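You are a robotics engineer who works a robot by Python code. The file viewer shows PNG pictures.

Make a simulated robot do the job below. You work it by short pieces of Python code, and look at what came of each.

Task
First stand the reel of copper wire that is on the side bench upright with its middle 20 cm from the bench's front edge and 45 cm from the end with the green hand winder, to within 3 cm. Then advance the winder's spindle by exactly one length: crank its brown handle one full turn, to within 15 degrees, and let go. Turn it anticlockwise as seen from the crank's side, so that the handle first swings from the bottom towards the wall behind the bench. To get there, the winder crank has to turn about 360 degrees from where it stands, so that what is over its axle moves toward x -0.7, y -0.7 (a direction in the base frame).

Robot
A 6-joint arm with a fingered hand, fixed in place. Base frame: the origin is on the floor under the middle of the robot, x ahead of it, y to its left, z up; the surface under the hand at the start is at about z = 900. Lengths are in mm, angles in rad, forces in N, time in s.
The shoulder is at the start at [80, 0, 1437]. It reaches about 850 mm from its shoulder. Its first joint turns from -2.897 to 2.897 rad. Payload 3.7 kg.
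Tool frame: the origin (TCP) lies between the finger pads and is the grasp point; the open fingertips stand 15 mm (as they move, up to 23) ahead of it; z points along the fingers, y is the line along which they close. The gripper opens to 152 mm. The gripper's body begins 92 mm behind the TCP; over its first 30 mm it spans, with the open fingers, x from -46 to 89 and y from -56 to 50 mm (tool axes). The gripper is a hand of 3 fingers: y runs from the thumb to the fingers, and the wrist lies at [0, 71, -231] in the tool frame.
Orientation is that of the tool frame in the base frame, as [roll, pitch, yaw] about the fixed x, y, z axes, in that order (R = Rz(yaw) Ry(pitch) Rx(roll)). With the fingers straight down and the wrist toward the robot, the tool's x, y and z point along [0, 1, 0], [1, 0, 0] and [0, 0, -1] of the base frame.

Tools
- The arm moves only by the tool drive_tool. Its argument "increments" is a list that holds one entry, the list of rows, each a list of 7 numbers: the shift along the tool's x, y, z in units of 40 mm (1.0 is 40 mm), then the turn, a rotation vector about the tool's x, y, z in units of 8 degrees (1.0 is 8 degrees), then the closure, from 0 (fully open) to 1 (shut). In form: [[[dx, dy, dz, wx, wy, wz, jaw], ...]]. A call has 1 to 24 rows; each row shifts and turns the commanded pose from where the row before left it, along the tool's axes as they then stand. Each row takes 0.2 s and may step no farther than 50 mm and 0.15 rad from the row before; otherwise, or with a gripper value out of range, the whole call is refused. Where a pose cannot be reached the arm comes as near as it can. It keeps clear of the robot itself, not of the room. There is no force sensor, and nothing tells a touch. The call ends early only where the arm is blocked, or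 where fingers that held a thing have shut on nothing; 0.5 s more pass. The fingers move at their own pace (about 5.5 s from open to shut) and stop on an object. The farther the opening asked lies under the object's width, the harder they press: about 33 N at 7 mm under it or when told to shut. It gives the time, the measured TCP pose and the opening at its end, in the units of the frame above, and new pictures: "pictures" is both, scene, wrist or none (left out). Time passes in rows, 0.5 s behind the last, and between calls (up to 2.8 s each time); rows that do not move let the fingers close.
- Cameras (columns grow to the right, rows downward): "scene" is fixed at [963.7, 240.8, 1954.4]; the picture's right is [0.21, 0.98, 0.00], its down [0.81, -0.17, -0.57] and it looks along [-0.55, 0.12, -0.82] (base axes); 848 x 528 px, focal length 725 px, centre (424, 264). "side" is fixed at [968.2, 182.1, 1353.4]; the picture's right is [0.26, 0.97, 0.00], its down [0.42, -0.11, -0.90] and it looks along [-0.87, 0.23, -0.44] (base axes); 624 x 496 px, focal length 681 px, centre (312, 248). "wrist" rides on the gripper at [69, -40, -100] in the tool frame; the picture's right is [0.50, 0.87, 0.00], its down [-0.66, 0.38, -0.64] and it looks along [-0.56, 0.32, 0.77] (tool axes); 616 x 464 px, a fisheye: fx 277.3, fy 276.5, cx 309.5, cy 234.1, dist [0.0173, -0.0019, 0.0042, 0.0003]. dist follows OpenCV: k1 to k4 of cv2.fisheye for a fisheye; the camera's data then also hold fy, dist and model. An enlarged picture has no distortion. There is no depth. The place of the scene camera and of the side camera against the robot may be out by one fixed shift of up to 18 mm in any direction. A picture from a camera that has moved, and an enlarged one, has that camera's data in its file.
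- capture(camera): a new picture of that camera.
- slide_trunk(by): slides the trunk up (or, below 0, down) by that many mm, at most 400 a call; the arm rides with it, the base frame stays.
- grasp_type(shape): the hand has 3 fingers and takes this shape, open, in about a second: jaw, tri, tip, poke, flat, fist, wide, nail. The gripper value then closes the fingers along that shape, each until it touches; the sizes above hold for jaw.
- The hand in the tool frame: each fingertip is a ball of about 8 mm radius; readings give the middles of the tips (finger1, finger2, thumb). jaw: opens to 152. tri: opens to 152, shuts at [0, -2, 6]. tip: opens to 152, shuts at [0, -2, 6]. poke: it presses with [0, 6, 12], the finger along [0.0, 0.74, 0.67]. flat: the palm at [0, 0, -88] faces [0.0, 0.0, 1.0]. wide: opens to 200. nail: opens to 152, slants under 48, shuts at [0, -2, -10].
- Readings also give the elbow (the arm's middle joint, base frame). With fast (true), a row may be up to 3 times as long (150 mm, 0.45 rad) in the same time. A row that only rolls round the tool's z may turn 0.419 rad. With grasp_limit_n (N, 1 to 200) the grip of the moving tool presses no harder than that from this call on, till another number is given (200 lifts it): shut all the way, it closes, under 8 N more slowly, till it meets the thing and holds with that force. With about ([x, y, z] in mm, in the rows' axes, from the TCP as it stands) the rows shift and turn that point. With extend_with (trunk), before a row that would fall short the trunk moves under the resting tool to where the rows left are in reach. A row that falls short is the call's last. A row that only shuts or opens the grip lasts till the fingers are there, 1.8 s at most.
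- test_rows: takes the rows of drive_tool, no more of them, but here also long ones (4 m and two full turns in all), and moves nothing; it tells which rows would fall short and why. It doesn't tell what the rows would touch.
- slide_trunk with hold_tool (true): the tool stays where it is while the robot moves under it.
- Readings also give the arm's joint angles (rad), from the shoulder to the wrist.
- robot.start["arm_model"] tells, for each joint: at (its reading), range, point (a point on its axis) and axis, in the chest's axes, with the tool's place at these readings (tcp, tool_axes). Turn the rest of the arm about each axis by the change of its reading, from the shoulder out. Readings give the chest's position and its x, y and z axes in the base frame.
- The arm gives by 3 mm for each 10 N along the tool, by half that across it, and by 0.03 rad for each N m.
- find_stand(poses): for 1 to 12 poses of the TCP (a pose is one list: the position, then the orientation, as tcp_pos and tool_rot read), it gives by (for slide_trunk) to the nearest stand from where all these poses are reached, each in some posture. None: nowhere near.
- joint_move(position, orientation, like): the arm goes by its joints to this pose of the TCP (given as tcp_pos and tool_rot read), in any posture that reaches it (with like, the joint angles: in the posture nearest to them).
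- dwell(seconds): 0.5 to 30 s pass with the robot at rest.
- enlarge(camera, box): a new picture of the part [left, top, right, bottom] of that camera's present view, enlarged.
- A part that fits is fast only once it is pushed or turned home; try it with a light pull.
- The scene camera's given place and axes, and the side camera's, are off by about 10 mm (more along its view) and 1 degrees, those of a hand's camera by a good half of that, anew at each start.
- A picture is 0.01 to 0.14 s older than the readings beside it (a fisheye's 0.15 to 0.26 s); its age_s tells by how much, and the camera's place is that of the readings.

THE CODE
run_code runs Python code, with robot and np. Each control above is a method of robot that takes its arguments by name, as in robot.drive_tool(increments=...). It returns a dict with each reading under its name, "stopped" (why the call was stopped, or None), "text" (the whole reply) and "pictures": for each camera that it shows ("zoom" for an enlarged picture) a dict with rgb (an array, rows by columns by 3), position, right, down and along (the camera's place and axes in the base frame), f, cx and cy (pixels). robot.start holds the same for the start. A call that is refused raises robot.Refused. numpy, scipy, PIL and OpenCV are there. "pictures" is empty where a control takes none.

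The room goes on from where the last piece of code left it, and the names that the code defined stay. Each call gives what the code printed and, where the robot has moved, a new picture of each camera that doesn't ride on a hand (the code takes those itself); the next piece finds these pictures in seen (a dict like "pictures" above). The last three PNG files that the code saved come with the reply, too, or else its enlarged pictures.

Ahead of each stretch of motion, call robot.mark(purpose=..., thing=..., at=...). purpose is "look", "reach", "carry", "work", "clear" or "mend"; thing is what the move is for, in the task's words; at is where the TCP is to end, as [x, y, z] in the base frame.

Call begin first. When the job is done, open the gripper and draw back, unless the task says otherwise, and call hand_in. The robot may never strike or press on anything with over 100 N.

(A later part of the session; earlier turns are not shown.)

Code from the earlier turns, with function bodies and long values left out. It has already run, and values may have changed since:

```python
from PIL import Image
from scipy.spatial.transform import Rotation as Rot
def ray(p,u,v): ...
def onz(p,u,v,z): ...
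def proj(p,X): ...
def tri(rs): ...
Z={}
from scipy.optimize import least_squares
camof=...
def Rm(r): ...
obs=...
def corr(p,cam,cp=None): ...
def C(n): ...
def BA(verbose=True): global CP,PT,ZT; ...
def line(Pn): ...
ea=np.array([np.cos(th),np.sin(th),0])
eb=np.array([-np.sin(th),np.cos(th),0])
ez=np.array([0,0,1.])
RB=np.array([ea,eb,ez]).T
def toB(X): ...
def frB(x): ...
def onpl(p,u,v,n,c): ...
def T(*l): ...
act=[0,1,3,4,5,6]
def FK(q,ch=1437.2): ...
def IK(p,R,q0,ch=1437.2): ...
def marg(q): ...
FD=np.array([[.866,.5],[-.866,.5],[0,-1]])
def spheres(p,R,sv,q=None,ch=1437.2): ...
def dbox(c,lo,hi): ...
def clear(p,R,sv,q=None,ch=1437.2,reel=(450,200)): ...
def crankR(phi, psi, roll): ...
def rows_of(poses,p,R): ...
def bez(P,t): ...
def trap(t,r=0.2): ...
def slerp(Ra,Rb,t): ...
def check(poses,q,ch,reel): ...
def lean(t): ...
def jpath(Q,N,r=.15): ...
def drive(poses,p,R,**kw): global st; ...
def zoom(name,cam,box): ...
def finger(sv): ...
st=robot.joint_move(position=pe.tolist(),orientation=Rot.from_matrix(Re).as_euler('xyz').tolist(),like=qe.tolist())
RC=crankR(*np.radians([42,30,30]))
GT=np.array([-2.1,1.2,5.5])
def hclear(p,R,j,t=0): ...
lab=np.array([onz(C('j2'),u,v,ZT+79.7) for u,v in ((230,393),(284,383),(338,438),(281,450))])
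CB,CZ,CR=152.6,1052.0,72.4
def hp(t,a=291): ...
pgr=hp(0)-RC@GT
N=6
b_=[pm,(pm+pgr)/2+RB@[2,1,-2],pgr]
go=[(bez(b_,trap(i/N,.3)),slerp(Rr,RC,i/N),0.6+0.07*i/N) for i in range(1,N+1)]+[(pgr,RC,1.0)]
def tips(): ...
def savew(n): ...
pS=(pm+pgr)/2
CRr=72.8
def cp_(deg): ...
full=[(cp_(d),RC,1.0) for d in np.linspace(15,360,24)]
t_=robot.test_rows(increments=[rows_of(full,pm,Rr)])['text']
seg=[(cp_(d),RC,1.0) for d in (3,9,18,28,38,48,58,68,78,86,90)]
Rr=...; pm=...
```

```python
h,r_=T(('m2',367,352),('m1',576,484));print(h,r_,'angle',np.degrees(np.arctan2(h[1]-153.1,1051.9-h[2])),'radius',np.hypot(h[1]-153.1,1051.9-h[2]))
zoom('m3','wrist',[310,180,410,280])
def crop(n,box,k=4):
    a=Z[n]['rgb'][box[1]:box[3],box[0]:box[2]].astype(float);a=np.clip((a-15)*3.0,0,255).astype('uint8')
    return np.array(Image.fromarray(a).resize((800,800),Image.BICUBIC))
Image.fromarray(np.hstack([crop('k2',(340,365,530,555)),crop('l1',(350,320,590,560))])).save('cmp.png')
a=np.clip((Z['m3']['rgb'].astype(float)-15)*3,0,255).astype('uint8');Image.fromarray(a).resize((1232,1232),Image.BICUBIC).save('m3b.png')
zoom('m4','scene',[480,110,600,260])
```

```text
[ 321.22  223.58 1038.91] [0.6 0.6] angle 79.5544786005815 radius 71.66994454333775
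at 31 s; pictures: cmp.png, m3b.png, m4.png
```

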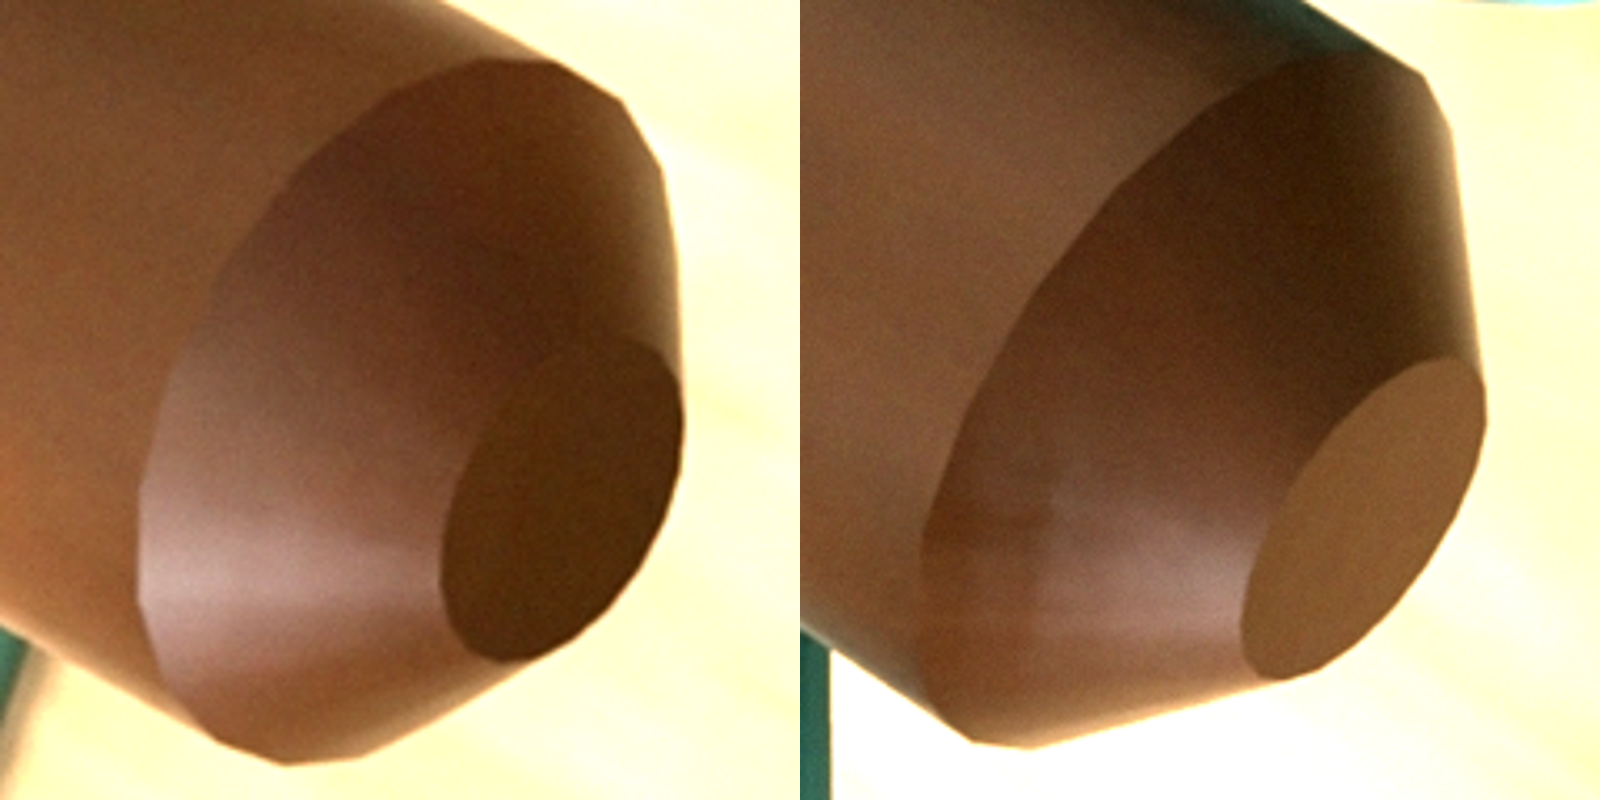

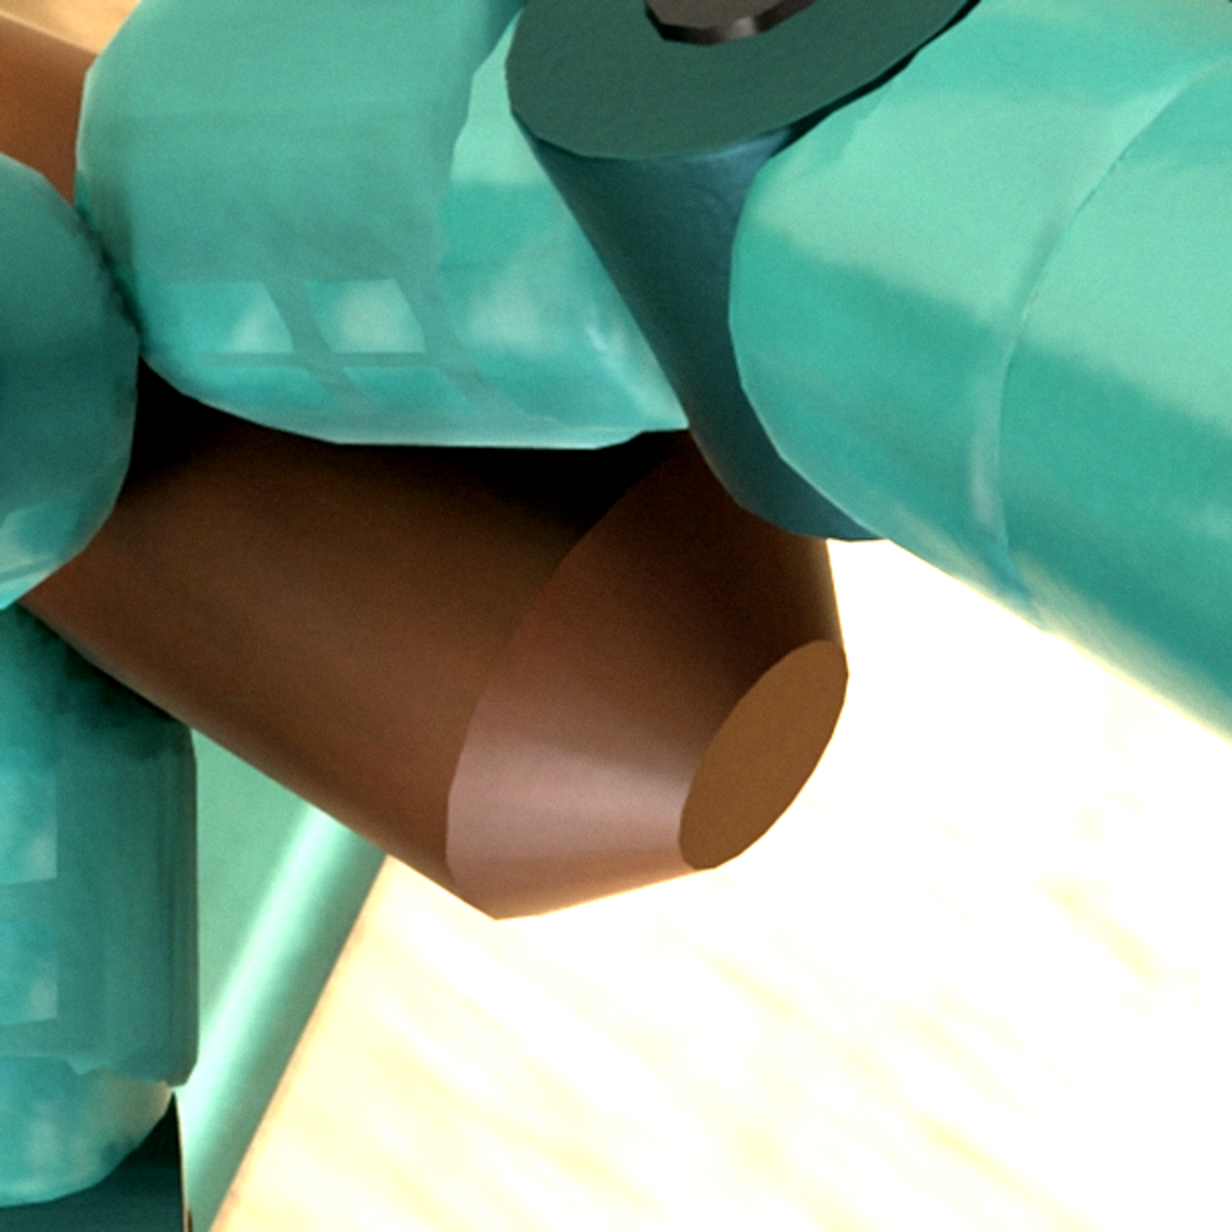

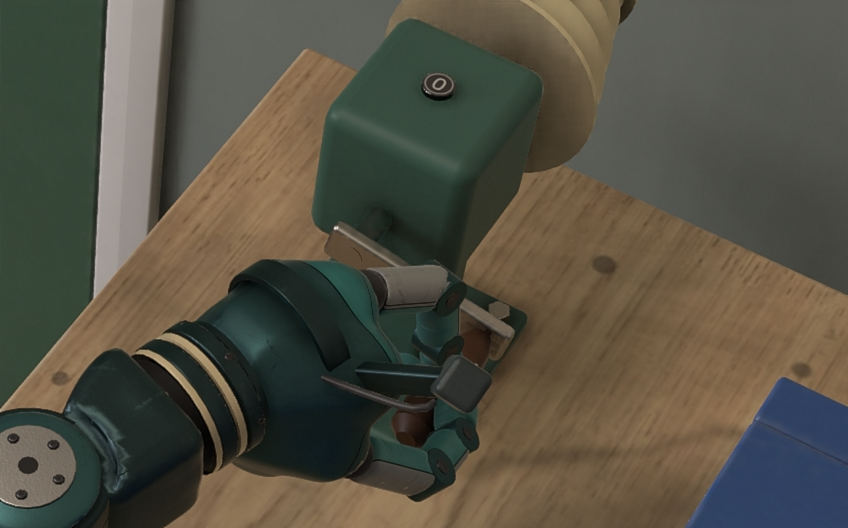

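```python
V={'k2':([(340+u*190/800,365+v*190/800) for u,v in ((360,756),(287,767),(218,743),(166,686),(138,600),(140,495),(480,58),(556,63),(622,100),(663,172))],[(340+280*190/800,365+190*190/800)],(473,484)),
'l1':([(350+(u-800)*.3,320+v*.3) for u,v in ((1032,749),(972,742),(1424,78),(1453,130))],[(350+(u-800)*.3,320+v*.3) for u,v in ((925,530),(1035,290),(1120,185),(1210,105))],(519,476)),
'm3':([(u/2,v/2) for u,v in ((545,913),(497,920),(461,898),(447,862),(448,800))],[(u/2,v/2) for u,v in ((500,660),(560,560),(625,492),(690,450),(828,545))],(382,377))}
for n,(vs,ex,cen) in V.items():
    P=np.array([toB(onpl(C(n),u,v,ea,315)) for u,v in vs+ex])[:,1:]
    so=least_squares(lambda x:np.linalg.norm(P-x[:2],axis=1)-x[2],[*P.mean(0),10]);c=so.x
    ang=np.degrees(np.arctan2(P[:len(vs),1]-c[1],P[:len(vs),0]-c[0]))%360
    print(n,c,toB(onpl(C(n),*cen,ea,321)),ang)
st_=robot.capture(camera='wrist');print(st_['text'])
```

```text
k2 [153.16 979.5   10.9 ] [321.   153.16 979.7 ] [197.47 180.79 162.65 144.5  126.49 108.98  17.88   0.68 342.32 323.86]
l1 [153.72 980.6   11.  ] [321.   153.65 980.78] [178.52 160.85 339.68 322.61]
m3 [ 223.08 1037.99   11.56] [ 321.    222.94 1038.14] [186.53 167.39 147.58 132.89 115.69]
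taken
at 33 s; pictures: none, as the robot has not moved
```

```python
from scipy.interpolate import PchipInterpolator as PC
CB,CZ,CR=153.2,1051.3,71.8
TP=np.array([[21.4*d[0],21.4*d[1],5.7] for d in FD])
def cage(R,deg,a=291):
    Tb=(TP@R.T)@RB
    A=2*(Tb[1:,1:]-Tb[0,1:]);c=np.linalg.solve(A,(Tb[1:,1:]**2).sum(1)-(Tb[0,1:]**2).sum())
    ang=np.degrees(np.arctan2(Tb[:,2]-c[1],Tb[:,1]-c[0]))
    return hp(np.radians(deg),a)-RB@np.r_[Tb[:,0].mean(),c],(ang-deg)%360-180
psi_f=PC([79,160,240,360],[45,60,62,58]);roll_f=PC([79,130,180,240,300,360],[-8,-42,-68,-90,-108,-122])
def Rth(d): return crankR(*np.radians([42,float(psi_f(d)),float(roll_f(d))]))
q=np.array(st['joint angles'])
for d in np.linspace(79,360,29):
    R=Rth(d);p,rel=cage(R,d);q,e=IK(p,R,q)
    print(round(d),toB(p).round(),'rel',rel.round(),'e',round(e,1),'m',marg(q).min().round(2),q[act],'cl',clear(p,R,.82,q,reel=(449,201)).round(),round(hclear(p,R,.82,np.radians(d))))
print(np.degrees(Rot.from_matrix(Rr.T@Rth(79)).magnitude()))
```

```text
79 [ 295.  218. 1042.] rel [ 137.  -13. -112.] e 0.0 m 0.49 [-0.87  0.68  0.74  1.49 -1.52  0.54] cl [ 59. 102. 121.  15.] -4
89 [ 295.  219. 1053.] rel [ 133.  -13. -109.] e 0.0 m 0.45 [-0.87  0.67  0.82  1.41 -1.56  0.47] cl [ 61. 112. 119.  15.] -4
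99 [ 295.  219. 1064.] rel [ 128.  -12. -106.] e 0.0 m 0.41 [-0.87  0.66  0.91  1.34 -1.59  0.4 ] cl [ 67. 124. 119.  16.] -3
109 [ 295.  216. 1075.] rel [ 123.  -11. -104.] e 0.0 m 0.38 [-0.88  0.64  1.01  1.26 -1.63  0.35] cl [ 75. 137. 123.  16.] -3
119 [ 295.  212. 1086.] rel [ 117.  -11. -104.] e 0.0 m 0.35 [-0.88  0.61  1.12  1.19 -1.66  0.3 ] cl [ 85. 151. 129.  17.] -3
129 [ 295.  206. 1096.] rel [ 111.  -10. -105.] e 0.0 m 0.32 [-0.89  0.58  1.22  1.13 -1.69  0.26] cl [ 96. 164. 138.  18.] -3
139 [ 295.  198. 1105.] rel [ 105.  -10. -107.] e 0.0 m 0.29 [-0.9   0.55  1.33  1.07 -1.72  0.22] cl [107. 177. 149.  19.] -3
149 [ 295.  189. 1113.] rel [ 100.  -11. -110.] e 0.0 m 0.26 [-0.91  0.52  1.43  1.01 -1.75  0.18] cl [118. 187. 162.  20.] -3
159 [ 295.  178. 1119.] rel [  94.  -12. -115.] e 0.0 m 0.23 [-0.92  0.49  1.52  0.95 -1.78  0.15] cl [127. 182. 176.  21.] -3
169 [ 295.  166. 1123.] rel [  88.  -14. -121.] e 0.0 m 0.2 [-0.94  0.46  1.61  0.9  -1.81  0.12] cl [136. 176. 191.  22.] -3
179 [ 295.  154. 1124.] rel [  82.  -17. -128.] e 0.0 m 0.18 [-0.95  0.43  1.69  0.84 -1.83  0.08] cl [142. 170. 207.  24.] -3
189 [ 295.  141. 1124.] rel [  77.  -20. -135.] e 0.0 m 0.16 [-0.96  0.39  1.76  0.8  -1.84  0.05] cl [147. 164. 221.  25.] -3
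199 [ 295.  129. 1121.] rel [  71.  -24. -143.] e 0.0 m 0.16 [-0.98  0.35  1.83  0.75 -1.85  0.  ] cl [150. 158. 231.  25.] -3
209 [ 295.  117. 1117.] rel [  65.  -29. -151.] e 0.0 m 0.16 [-0.99  0.31  1.88  0.7  -1.85 -0.04] cl [152. 152. 240.  26.] -3
220 [ 295.  106. 1110.] rel [  60.  -34. -160.] e 0.0 m 0.17 [-1.01  0.27  1.92  0.65 -1.84 -0.09] cl [152. 147. 249.  21.] -3
230 [ 295.   97. 1101.] rel [  54.  -39. -169.] e 0.0 m 0.19 [-1.03  0.23  1.95  0.6  -1.81 -0.14] cl [151. 142. 257.  18.] -3
240 [ 295.   89. 1092.] rel [  49.  -44. -178.] e 0.0 m 0.22 [-1.04  0.2   1.97  0.56 -1.78 -0.2 ] cl [148. 139. 264.  17.] -3
250 [ 295.   83. 1080.] rel [ 43. -50. 173.] e 0.0 m 0.26 [-1.06  0.16  1.97  0.51 -1.75 -0.25] cl [144. 133. 269.  18.] -3
260 [ 295.   79. 1068.] rel [ 37. -56. 164.] e 0.0 m 0.3 [-1.07  0.14  1.96  0.47 -1.7  -0.31] cl [140. 120. 273.  20.] -3
270 [ 295.   78. 1056.] rel [ 32. -62. 155.] e 0.0 m 0.35 [-1.08  0.12  1.94  0.43 -1.65 -0.36] cl [134. 107. 275.  21.] -3
280 [ 295.   78. 1044.] rel [ 26. -69. 146.] e 0.0 m 0.41 [-1.09  0.1   1.92  0.4  -1.6  -0.41] cl [127.  94. 275.  21.] -4
290 [ 295.   81. 1031.] rel [ 20. -76. 137.] e 0.0 m 0.46 [-1.09  0.1   1.88  0.36 -1.55 -0.46] cl [120.  82. 273.  19.] -4
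300 [ 295.   86. 1020.] rel [ 13. -84. 128.] e 0.0 m 0.51 [-1.1   0.1   1.83  0.34 -1.5  -0.5 ] cl [112.  70. 270.  17.] -4
310 [ 295.   93. 1010.] rel [  7. -92. 119.] e 0.0 m 0.55 [-1.1   0.11  1.78  0.32 -1.45 -0.54] cl [104.  60. 266.  15.] -4
320 [ 295.  101. 1001.] rel [   0. -100.  110.] e 0.0 m 0.6 [-1.1   0.13  1.73  0.3  -1.41 -0.58] cl [ 96.  51. 260.  15.] -4
330 [295. 111. 993.] rel [  -7. -108.  101.] e 0.0 m 0.63 [-1.09  0.15  1.67  0.28 -1.37 -0.62] cl [ 89.  44. 251.  15.] -4
340 [295. 123. 988.] rel [ -14. -117.   92.] e 0.0 m 0.67 [-1.09  0.18  1.62  0.26 -1.34 -0.65] cl [ 77.  39. 241.  15.] -4
350 [295. 135. 984.] rel [ -21. -126.   83.] e 0.0 m 0.69 [-1.09  0.21  1.56  0.25 -1.32 -0.68] cl [ 66.  36. 230.  15.] -4
360 [295. 147. 983.] rel [ -29. -135.   74.] e 0.0 m 0.71 [-1.08  0.25  1.51  0.23 -1.3  -0.71] cl [ 56.  36. 219.  15.] -4
49.97244523400555
at 33 s; pictures: none, as the robot has not moved
```

```python
psi_f=PC([79,160,240,360],[42,60,65,60]);roll_f=PC([79,130,180,240,300,360],[0,-35,-62,-88,-108,-122]);phi_f=PC([79,160,360],[44,42,41])
def Rth(d): return crankR(*np.radians([float(phi_f(d)),float(psi_f(d)),float(roll_f(d))]))
R79=Rth(79);p79,rel=cage(R79,79,293);print(rel)
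N=7
reg=[(pm,Rr,0.70)]+[(pm+(p79-pm)*trap(i/4,.25),slerp(Rr,R79,trap(i/N,.15)),0.70) for i in range(1,N+1)]+[(p79,R79,0.816)]
q=check(reg,np.array(st['joint angles']),1437.5,(449,201));print([round(hclear(p,R,j,np.radians(79))) for p,R,j in reg])
rest=[(cage(Rth(d),d,293)[0],Rth(d),0.816) for d in np.linspace(79,360,16)[1:]]
check(rest,q,1437.5,(449,201));print([cage(Rth(d),d)[1].round().tolist() for d in np.linspace(79,360,16)])
def rows_long(poses,p,R):
    rows=[]
    for pn,Rn,j in poses:
        rows.append([float(x) for x in (*(R.T@(pn-p)/40),*(np.degrees(Rot.from_matrix(R.T@Rn).as_rotvec())/8),j)]);p,R=pn,Rn
    return rows
print(robot.test_rows(increments=[rows_long(reg+rest,pm,Rr)])['text'])
zoom('m5','wrist',[250,140,380,270])
```

```text
[ 130.5  -24.5 -127. ]
[ 294.  224. 1057.] 0.7 e 0.0 m 0.86 [-0.88  0.6   0.94  1.66 -1.15  1.4 ] cl [ 94. 126. 102.  14.]
[ 294.  223. 1055.] 0.7 e 0.0 m 0.83 [-0.88  0.6   0.93  1.66 -1.18  1.34] cl [ 93. 122. 107.  13.]
[ 295.  221. 1050.] 0.7 e 0.0 m 0.77 [-0.88  0.61  0.91  1.65 -1.23  1.22] cl [ 88. 115. 118.  11.]
[ 297.  220. 1046.] 0.7 e 0.0 m 0.72 [-0.87  0.61  0.88  1.64 -1.29  1.11] cl [ 82. 108. 129.  10.]
[ 297.  219. 1043.] 0.7 e 0.0 m 0.67 [-0.87  0.62  0.87  1.61 -1.34  1.  ] cl [ 75. 104. 133.  10.]
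[ 297.  219. 1043.] 0.7 e 0.0 m 0.63 [-0.87  0.63  0.85  1.58 -1.38  0.9 ] cl [ 69. 103. 131.  10.]
[ 297.  219. 1043.] 0.7 e 0.0 m 0.58 [-0.87  0.63  0.84  1.55 -1.42  0.8 ] cl [ 64. 101. 129.  10.]
[ 297.  219. 1043.] 0.7 e 0.0 m 0.57 [-0.87  0.64  0.84  1.53 -1.44  0.75] cl [ 61. 101. 129.  10.]
[ 297.  219. 1043.] 0.82 e 0.0 m 0.57 [-0.87  0.64  0.84  1.53 -1.44  0.75] cl [ 65. 106. 129.  16.]
[2, 2, 4, 3, 3, 3, 3, 3, -4]
[ 297.  218. 1064.] 0.82 e 0.0 m 0.46 [-0.87  0.64  0.94  1.41 -1.54  0.58] cl [ 68. 124. 124.  16.]
[ 297.  212. 1084.] 0.82 e 0.0 m 0.38 [-0.88  0.61  1.1   1.28 -1.62  0.44] cl [ 81. 145. 130.  18.]
[ 297.  200. 1102.] 0.82 e 0.0 m 0.32 [-0.89  0.56  1.27  1.16 -1.69  0.34] cl [ 99. 168. 145.  19.]
[ 297.  183. 1115.] 0.82 e 0.0 m 0.26 [-0.9   0.5   1.45  1.05 -1.75  0.25] cl [117. 185. 167.  21.]
[ 297.  162. 1123.] 0.82 e 0.0 m 0.21 [-0.92  0.44  1.62  0.95 -1.79  0.17] cl [132. 173. 195.  23.]
[ 297.  139. 1123.] 0.82 e 0.0 m 0.19 [-0.95  0.37  1.76  0.84 -1.82  0.07] cl [143. 161. 223.  25.]
[ 297.  116. 1116.] 0.82 e 0.0 m 0.19 [-0.98  0.29  1.87  0.73 -1.81 -0.04] cl [148. 150. 240.  27.]
[ 297.   98. 1102.] 0.82 e 0.0 m 0.23 [-1.01  0.21  1.94  0.63 -1.77 -0.16] cl [148. 141. 255.  20.]
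[ 297.   84. 1082.] 0.82 e 0.0 m 0.3 [-1.04  0.15  1.97  0.53 -1.71 -0.28] cl [144. 133. 267.  20.]
[ 297.   78. 1060.] 0.82 e 0.0 m 0.39 [-1.07  0.1   1.95  0.45 -1.61 -0.38] cl [135. 109. 273.  23.]
[ 297.   79. 1037.] 0.82 e 0.0 m 0.5 [-1.08  0.08  1.9   0.38 -1.51 -0.48] cl [123.  85. 274.  22.]
[ 297.   88. 1015.] 0.82 e 0.0 m 0.59 [-1.09  0.08  1.81  0.33 -1.42 -0.57] cl [108.  63. 268.  19.]
[297. 104. 998.] 0.82 e 0.0 m 0.67 [-1.09  0.11  1.71  0.3  -1.33 -0.64] cl [ 94.  47. 257.  17.]
[297. 124. 987.] 0.82 e 0.0 m 0.73 [-1.08  0.17  1.61  0.27 -1.28 -0.7 ] cl [ 73.  36. 240.  17.]
[297. 147. 983.] 0.82 e 0.0 m 0.76 [-1.07  0.24  1.51  0.25 -1.25 -0.75] cl [ 53.  34. 219.  17.]
[[131.0, -25.0, -127.0], [124.0, -25.0, -119.0], [115.0, -23.0, -115.0], [104.0, -21.0, -114.0], [93.0, -21.0, -119.0], [82.0, -24.0, -127.0], [72.0, -28.0, -138.0], [63.0, -33.0, -151.0], [55.0, -39.0, -166.0], [45.0, -48.0, 178.0], [36.0, -59.0, 161.0], [25.0, -71.0, 145.0], [14.0, -85.0, 128.0], [1.0, -100.0, 111.0], [-12.0, -116.0, 94.0], [-27.0, -134.0, 77.0]]
every row is in reach
fingertips at the last pose, as now bent (base frame): [[231.0, 529.0, 985.0], [261.0, 538.0, 993.0], [245.0, 524.0, 980.0]]
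at 35 s; pictures: scene, side, m5.png
```

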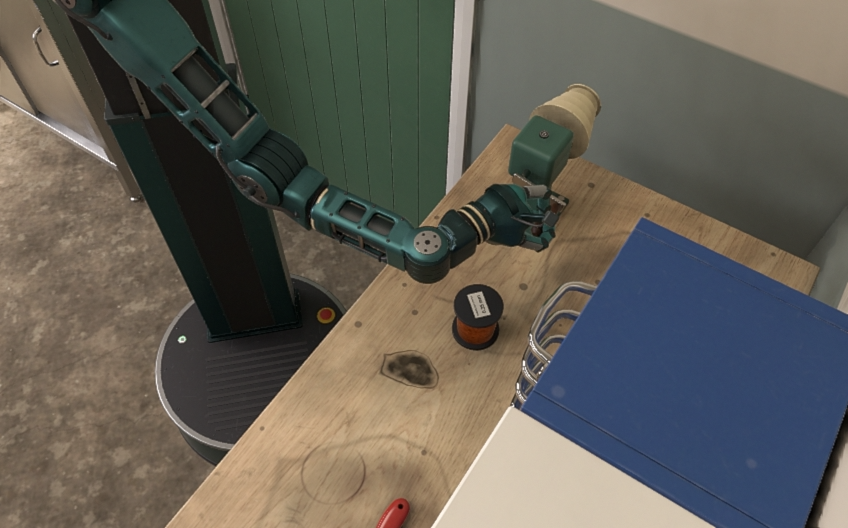

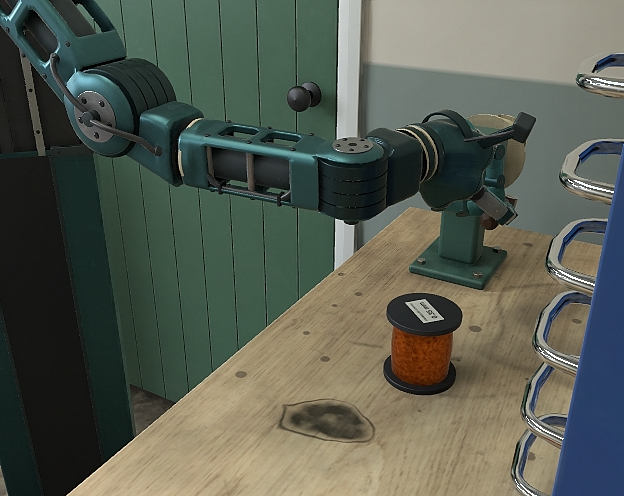

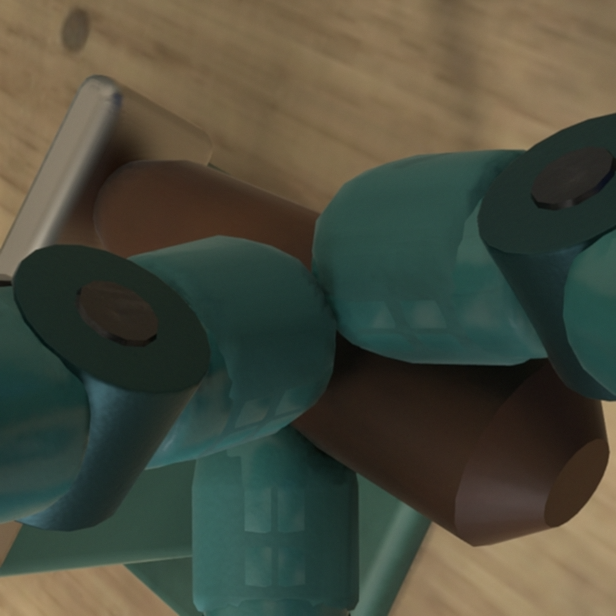

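```python
robot.mark(purpose='mend',thing="winder's brown handle",at=p79.tolist())
pm,Rr=drive(reg,pm,Rr,pictures='wrist',grasp_limit_n=33);tips()
savew('W8');zoom('n1','wrist',[240,140,380,280]);zoom('n2','side',[400,110,540,270])
```

```text
time_s: 40.1
tcp_pos: [294.3, 575.0, 1041.0]
tool_rot: [-2.327, -0.734, 0.778]
width: 30.8
shape: jaw
fingertips: [[18.6, 10.3, 3.9], [-16.5, 9.9, 4.8], [-0.4, -16.4, 3.5]]
joint angles: [-0.866, 0.632, 0.0, 0.84, 1.539, -1.44, 0.742]
elbow: [230.4, 175.4, 1184.5]
joints allow a turn about the tool's z of: [1.571, -4.189]
trunk travel left (down, up): [-798.0, 42.0]
chest position: [1.2, 0.3, 1437.8]
chest axes: [[1.0, 0.0, -0.0002], [0.0, 1.0, -0.0002], [0.0002, 0.0002, 1.0]]
bench [ 298.43  218.26 1041.  ] err [ 1.33 -0.37 -2.21] rot err [ 0.06  0.5  -0.22]
tips [[302.9, 238.8, 1045.9], [301.7, 213.0, 1022.2], [284.6, 211.7, 1047.8]] centre [ 224.49 1035.58] r 17.7 angle 77.6 radius 73.0
at 40 s; pictures: scene, side, W8.png, n1.png, n2.png
```

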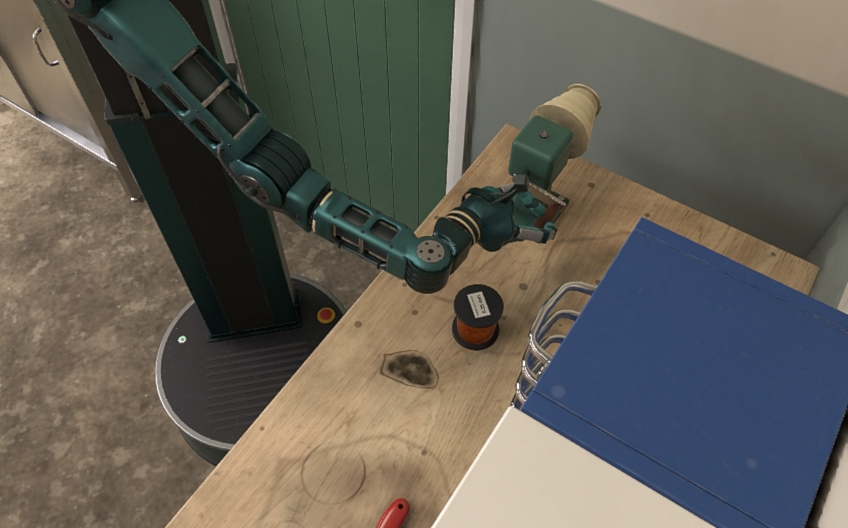

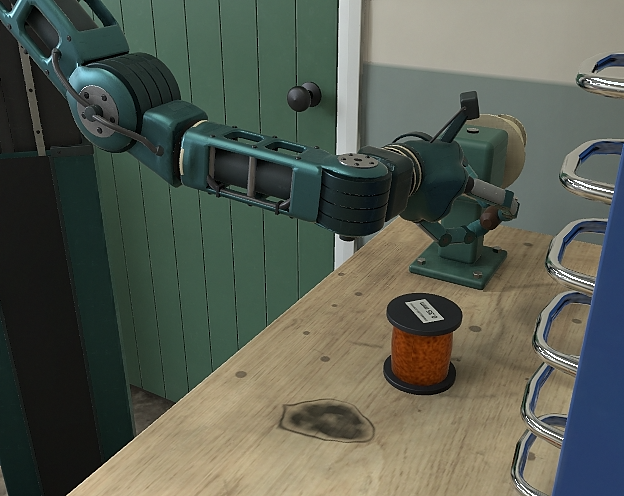

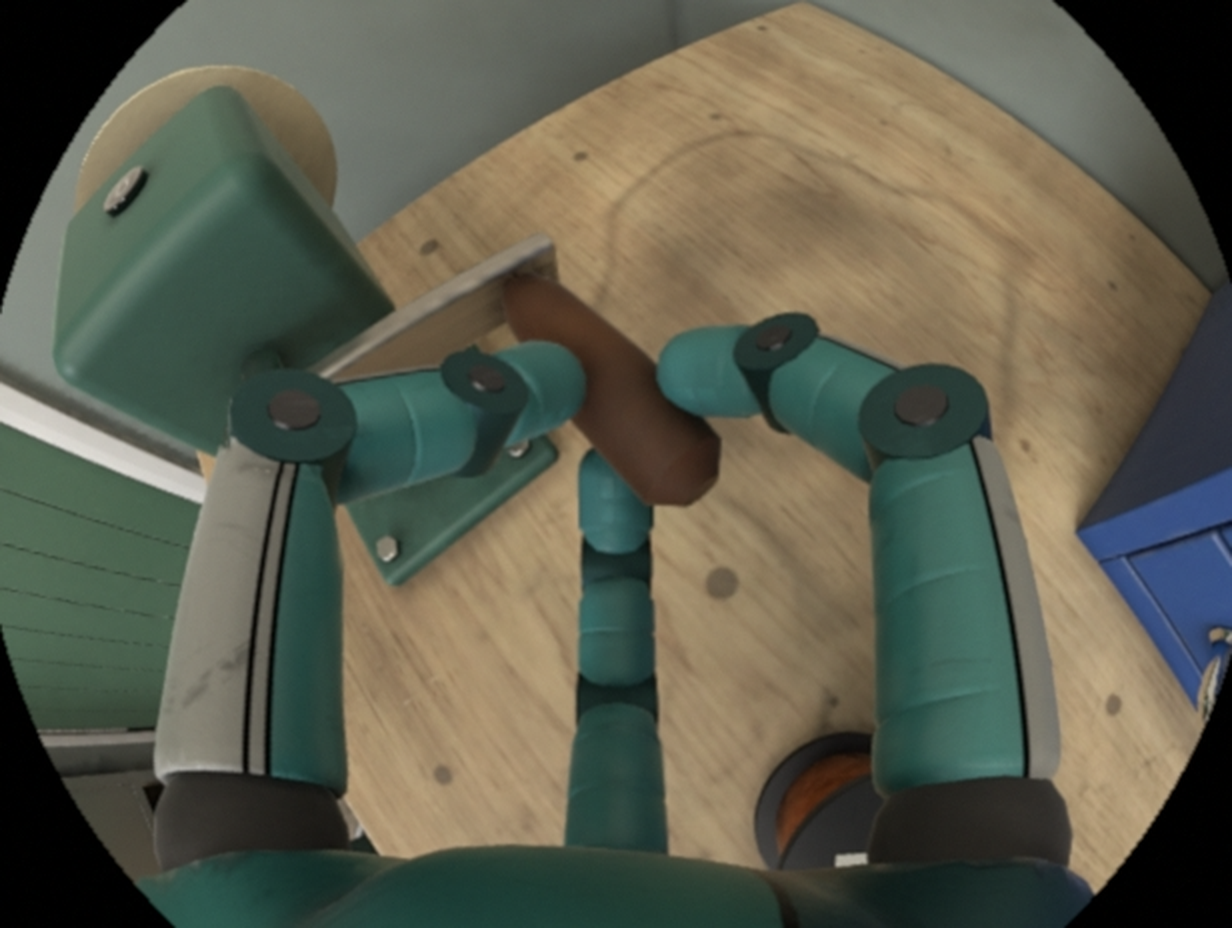

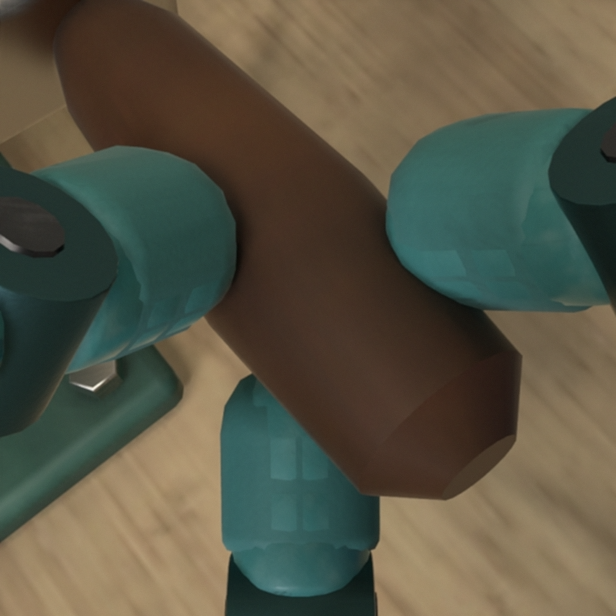

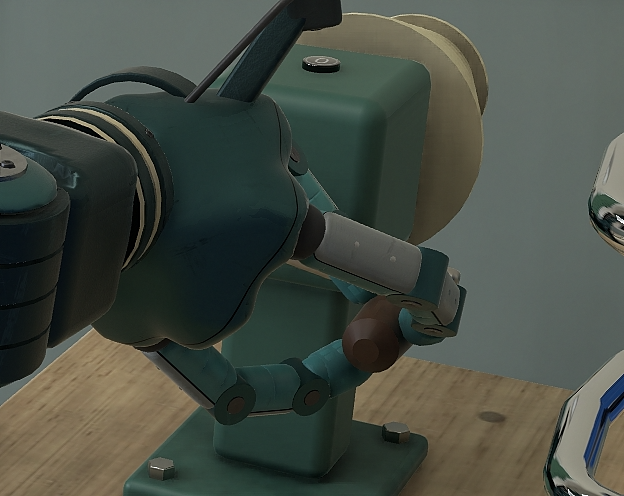

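```python
JW=0.78
ds=[79+(215-79)*trap(i/21,.1) for i in range(1,22)]
seg=[(cage(Rth(d),d,293)[0],Rth(d),JW) for d in ds]
t_=robot.test_rows(increments=[rows_of(seg,pm,Rr)])['text'];print(t_)
if t_.startswith('every'):
    robot.mark(purpose='work',thing="winder's brown handle",at=cage(Rth(360),360,293)[0].tolist())
    pm,Rr=drive(seg,pm,Rr,pictures='wrist');tips()
    savew('W9');zoom('o1','wrist',[240,140,380,280]);zoom('o2','scene',[440,80,600,240])
```

```text
every row is in reach
fingertips at the last pose, as now bent (base frame): [[207.0, 508.0, 1130.0], [236.0, 507.0, 1111.0], [209.0, 498.0, 1099.0]]
time_s: 44.8
tcp_pos: [218.5, 504.0, 1112.1]
tool_rot: [1.903, -0.521, 3.082]
width: 33.2
shape: jaw
fingertips: [[18.7, 10.1, 5.7], [-17.9, 10.4, 4.8], [-0.4, -17.8, 3.5]]
joint angles: [-0.993, 0.274, 0.0, 1.897, 0.698, -1.798, -0.075]
elbow: [148.8, 104.1, 1117.4]
joints allow a turn about the tool's z of: [3.142, -2.793]
trunk travel left (down, up): [-798.0, 42.0]
chest position: [0.1, 0.6, 1438.0]
chest axes: [[1.0, -0.0001, -0.0008], [0.0001, 1.0, -0.0012], [0.0008, 0.0012, 1.0]]
bench [ 294.59  114.47 1112.1 ] err [-2.68  3.37 -0.56] rot err [ 0.56 -0.14 -0.14]
tips [[279.5, 112.8, 1128.1], [304.1, 133.4, 1110.4], [289.8, 106.9, 1096.3]] centre [ 116.07 1111.05] r 17.3 angle -148.1 radius 70.3
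at 45 s; pictures: scene, side, W9.png, o1.png, o2.png
```

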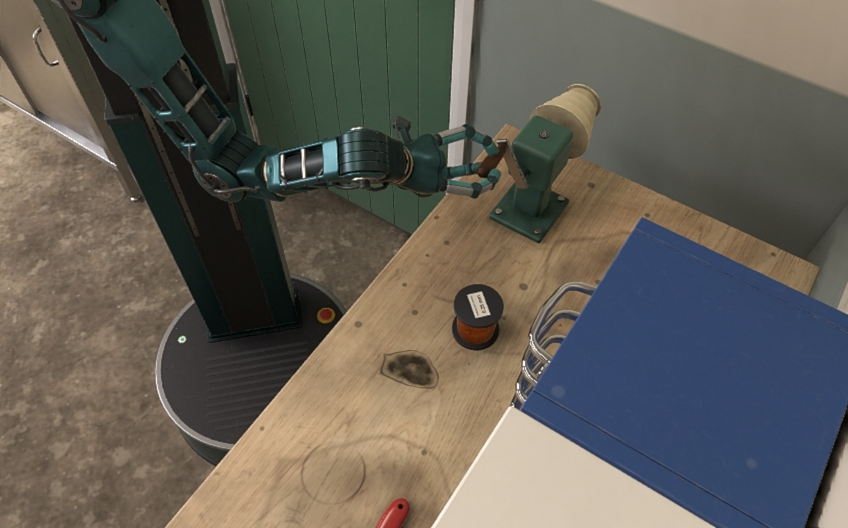

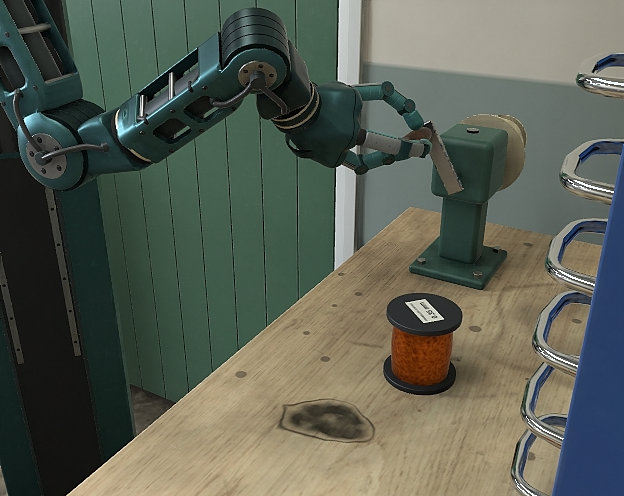

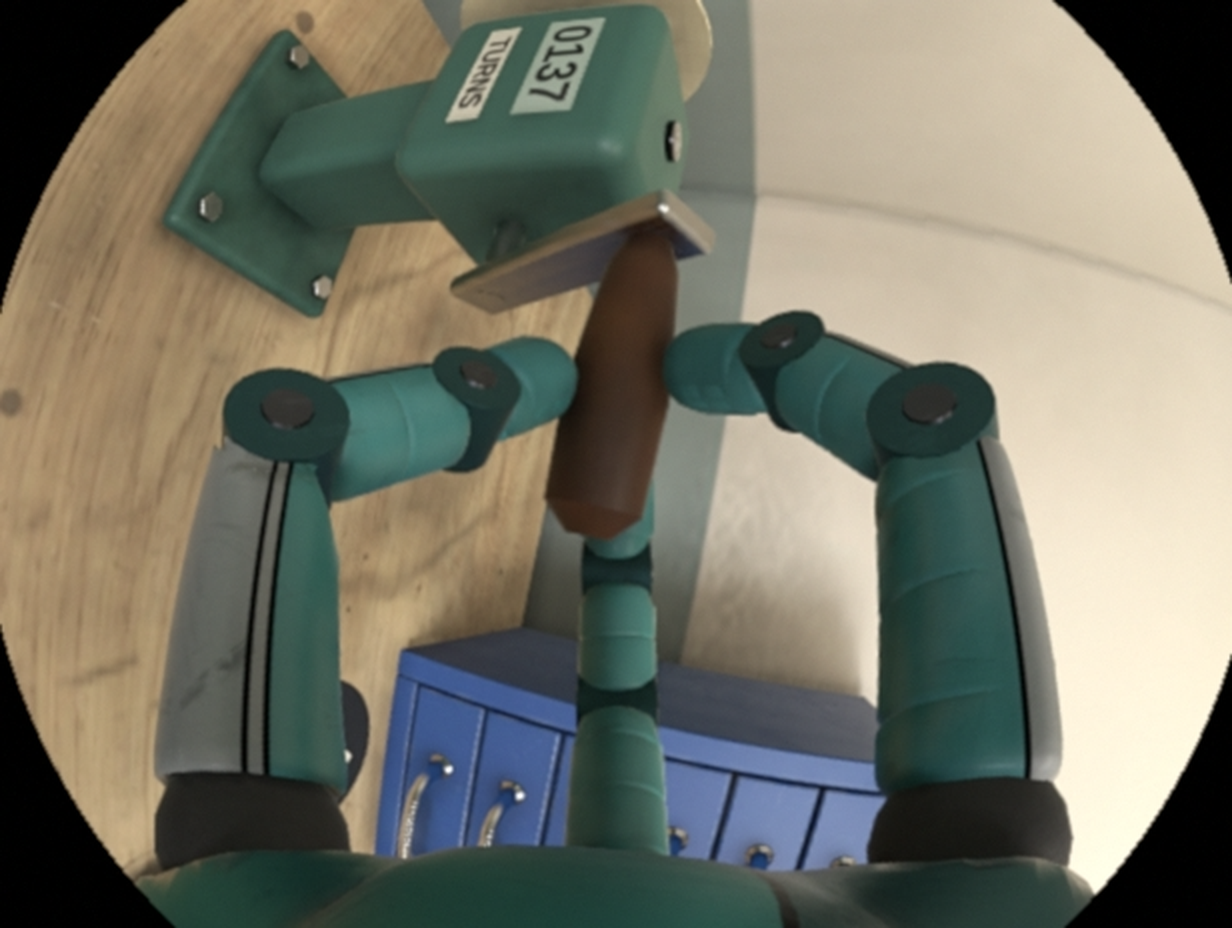

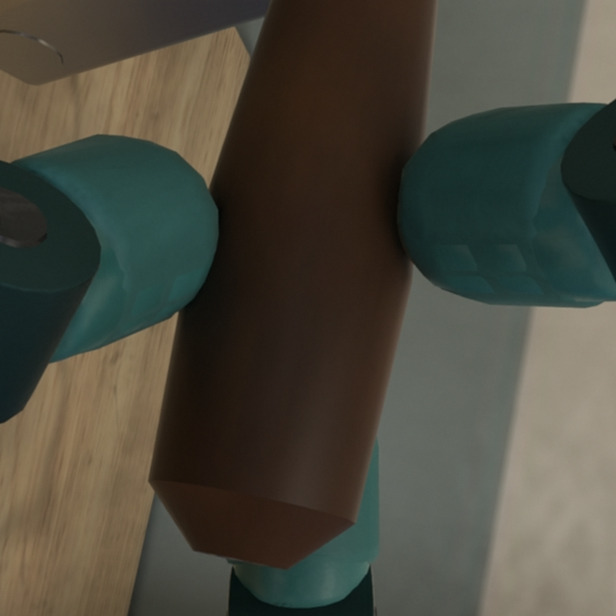

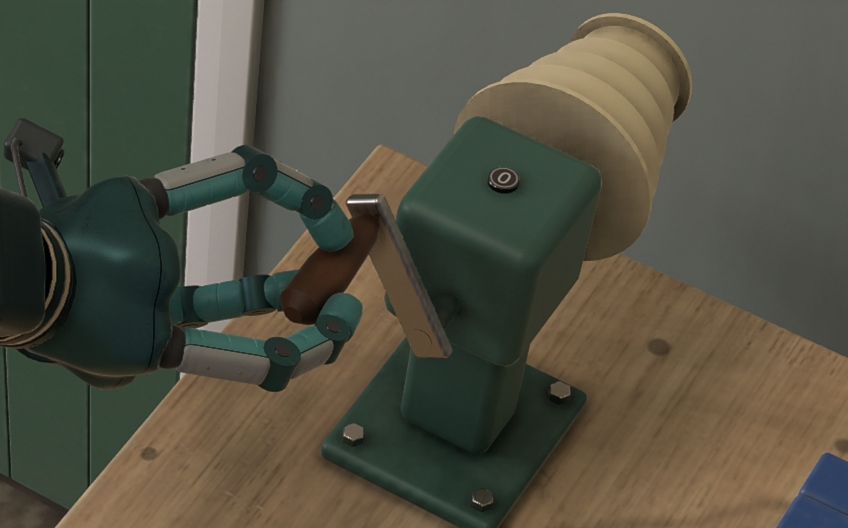

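```python
ds=[213+(361-213)*trap(i/20,.14) for i in range(1,21)]
seg=[(cage(Rth(d),d,293)[0],Rth(d),JW) for d in ds]
t_=robot.test_rows(increments=[rows_of(seg,pm,Rr)])['text'];print(t_)
if t_.startswith('every'):
    robot.mark(purpose='work',thing="winder's brown handle",at=seg[-1][0].tolist())
    pm,Rr=drive(seg,pm,Rr,pictures='wrist');tips()
    savew('W10');zoom('p1','side',[405,160,485,280]);zoom('p2','scene',[470,160,560,250])
```

```text
every row is in reach
fingertips at the last pose, as now bent (base frame): [[222.0, 526.0, 990.0], [258.0, 533.0, 994.0], [246.0, 519.0, 966.0]]
time_s: 49.3
tcp_pos: [241.2, 520.2, 980.3]
tool_rot: [1.913, 0.137, -2.939]
width: 32.5
shape: jaw
fingertips: [[20.8, 12.3, 4.3], [-14.1, 7.7, 3.9], [1.0, -20.4, 4.1]]
joint angles: [-1.063, 0.227, 0.0, 1.524, 0.257, -1.265, -0.764]
elbow: [136.6, 97.7, 1112.3]
joints allow a turn about the tool's z of: [4.189, -1.571]
trunk travel left (down, up): [-798.0, 42.0]
chest position: [1.3, 0.2, 1437.6]
chest axes: [[1.0, 0.0001, 0.0005], [-0.0001, 1.0, -0.0002], [-0.0005, 0.0002, 1.0]]
bench [299.3  141.96 980.3 ] err [ 2.   -6.51 -2.38] rot err [-0.29 -0.04  0.44]
tips [[280.3, 128.2, 987.5], [301.4, 156.4, 988.1], [302.8, 141.8, 959.8]] centre [142.5  977.32] r 17.6 angle -8.2 radius 74.7
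at 49 s; pictures: scene, side, W10.png, p1.png, p2.png
```

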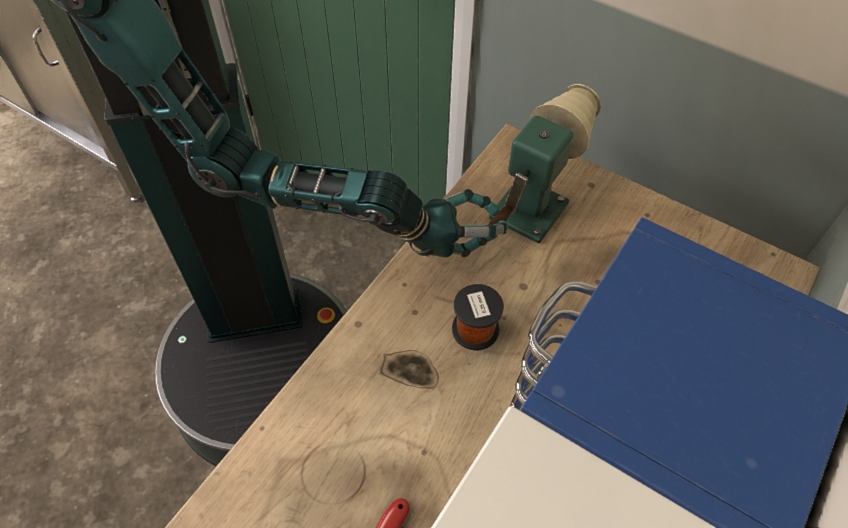

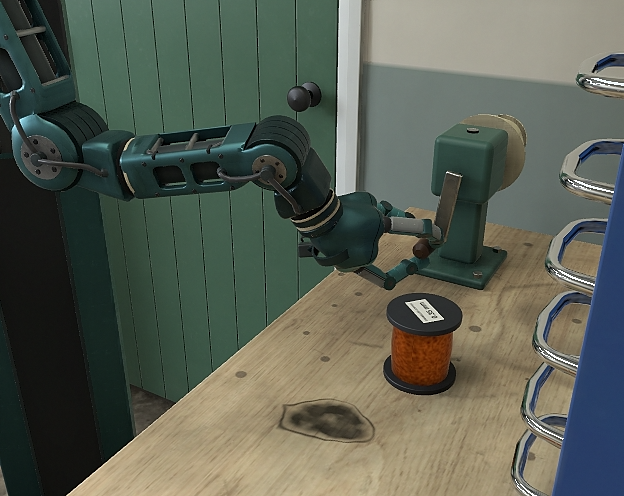

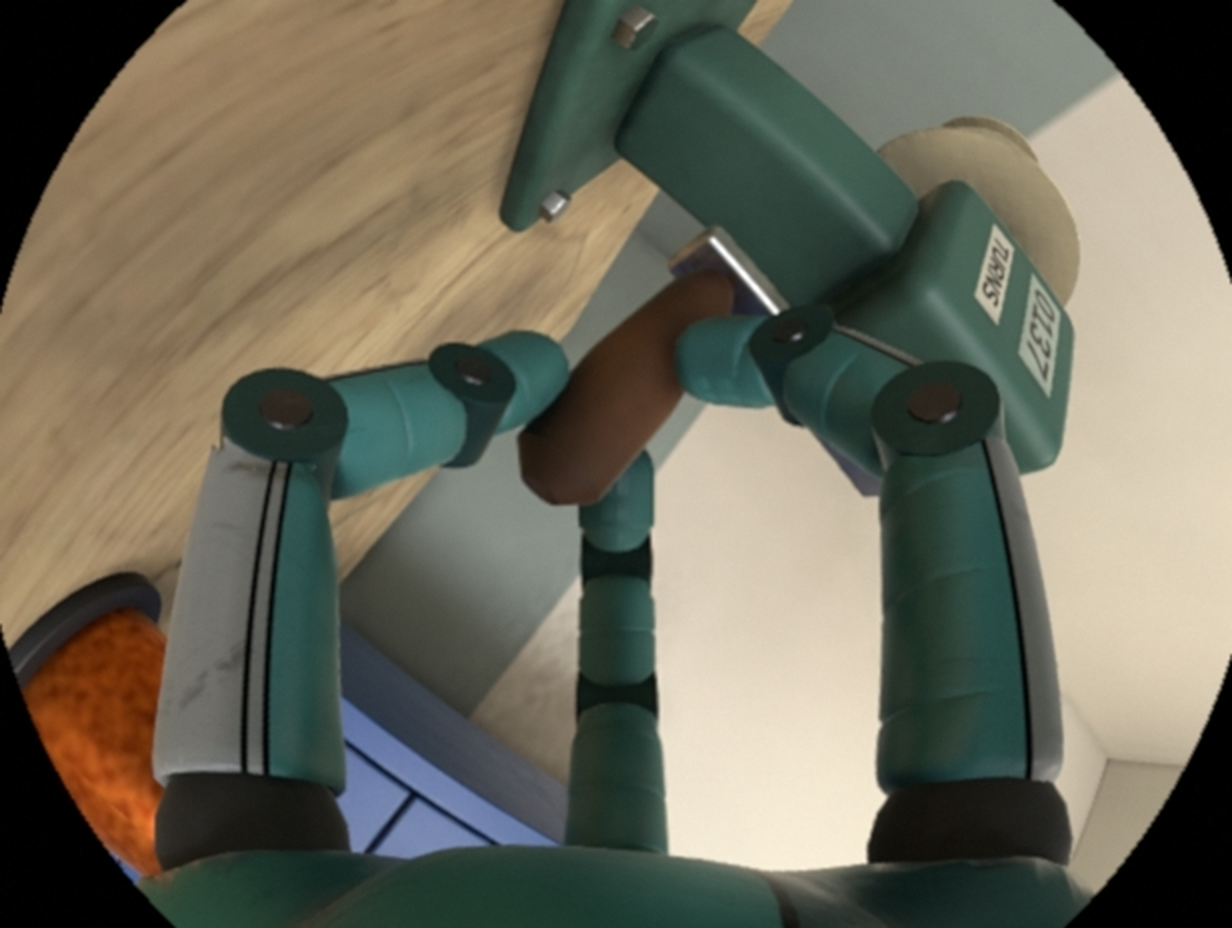

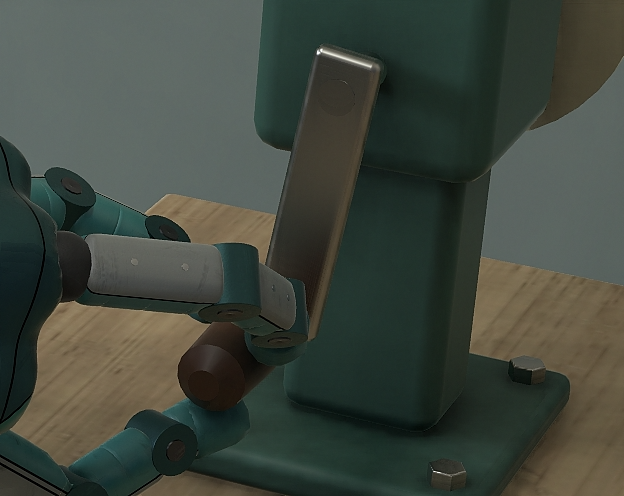

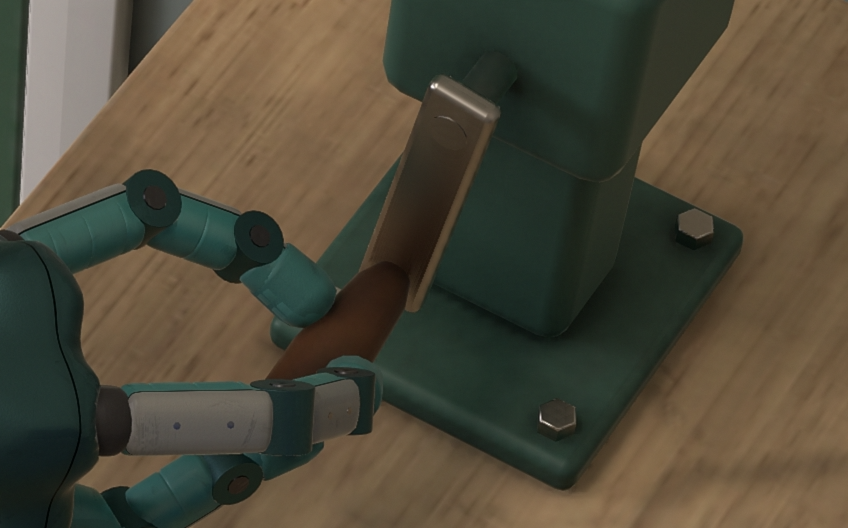

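```python
def cang(n,u,v):
    h=toB(onpl(C(n),u,v,ea,320.9));ax=toB(PT['AX']);return np.degrees(np.arctan2(h[1]-ax[1],ax[2]-h[2])),h
a0,h0=cang('f1',233,394);a1,h1=cang('p1',203,386);print(a0,h0,a1,h1)
dv=eb*(h0[1]-h1[1])+ez*0.5
seg=[(pm+dv*t,Rr,JW) for t in (.35,.75,1)]
robot.mark(purpose='work',thing="winder's brown handle",at=seg[-1][0].tolist())
pm,Rr=drive(seg,pm,Rr);tips()
zoom('p3','side',[405,160,485,280])
```

```text
-0.15083001520837952 [320.9  152.99 979.95] -7.8056118227019295 [320.9  143.36 980.24]
time_s: 50.4
tcp_pos: [249.6, 530.7, 983.3]
tool_rot: [1.914, 0.135, -2.946]
width: 30.3
shape: jaw
fingertips: [[5.9, 3.2, -2.1], [-20.2, 11.7, 7.1], [0.5, -11.8, -0.9]]
joint angles: [-1.058, 0.258, 0.0, 1.482, 0.257, -1.257, -0.764]
elbow: [139.8, 106.1, 1116.4]
joints allow a turn about the tool's z of: [4.189, -1.571]
trunk travel left (down, up): [-798.0, 42.0]
chest position: [-0.7, 0.6, 1437.2]
chest axes: [[1.0, -0.0002, 0.0], [0.0002, 1.0, -0.0003], [0.0, 0.0003, 1.0]]
bench [297.88 155.33 983.3 ] err [-1.43  3.75  2.5 ] rot err [-0.13  0.02 -0.41]
tips [[295.1, 149.6, 986.2], [299.6, 176.9, 994.6], [302.4, 153.4, 972.5]] centre [165.4  983.29] r 16.1 angle 10.2 radius 69.1
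at 50 s; pictures: scene, side, p3.png
```

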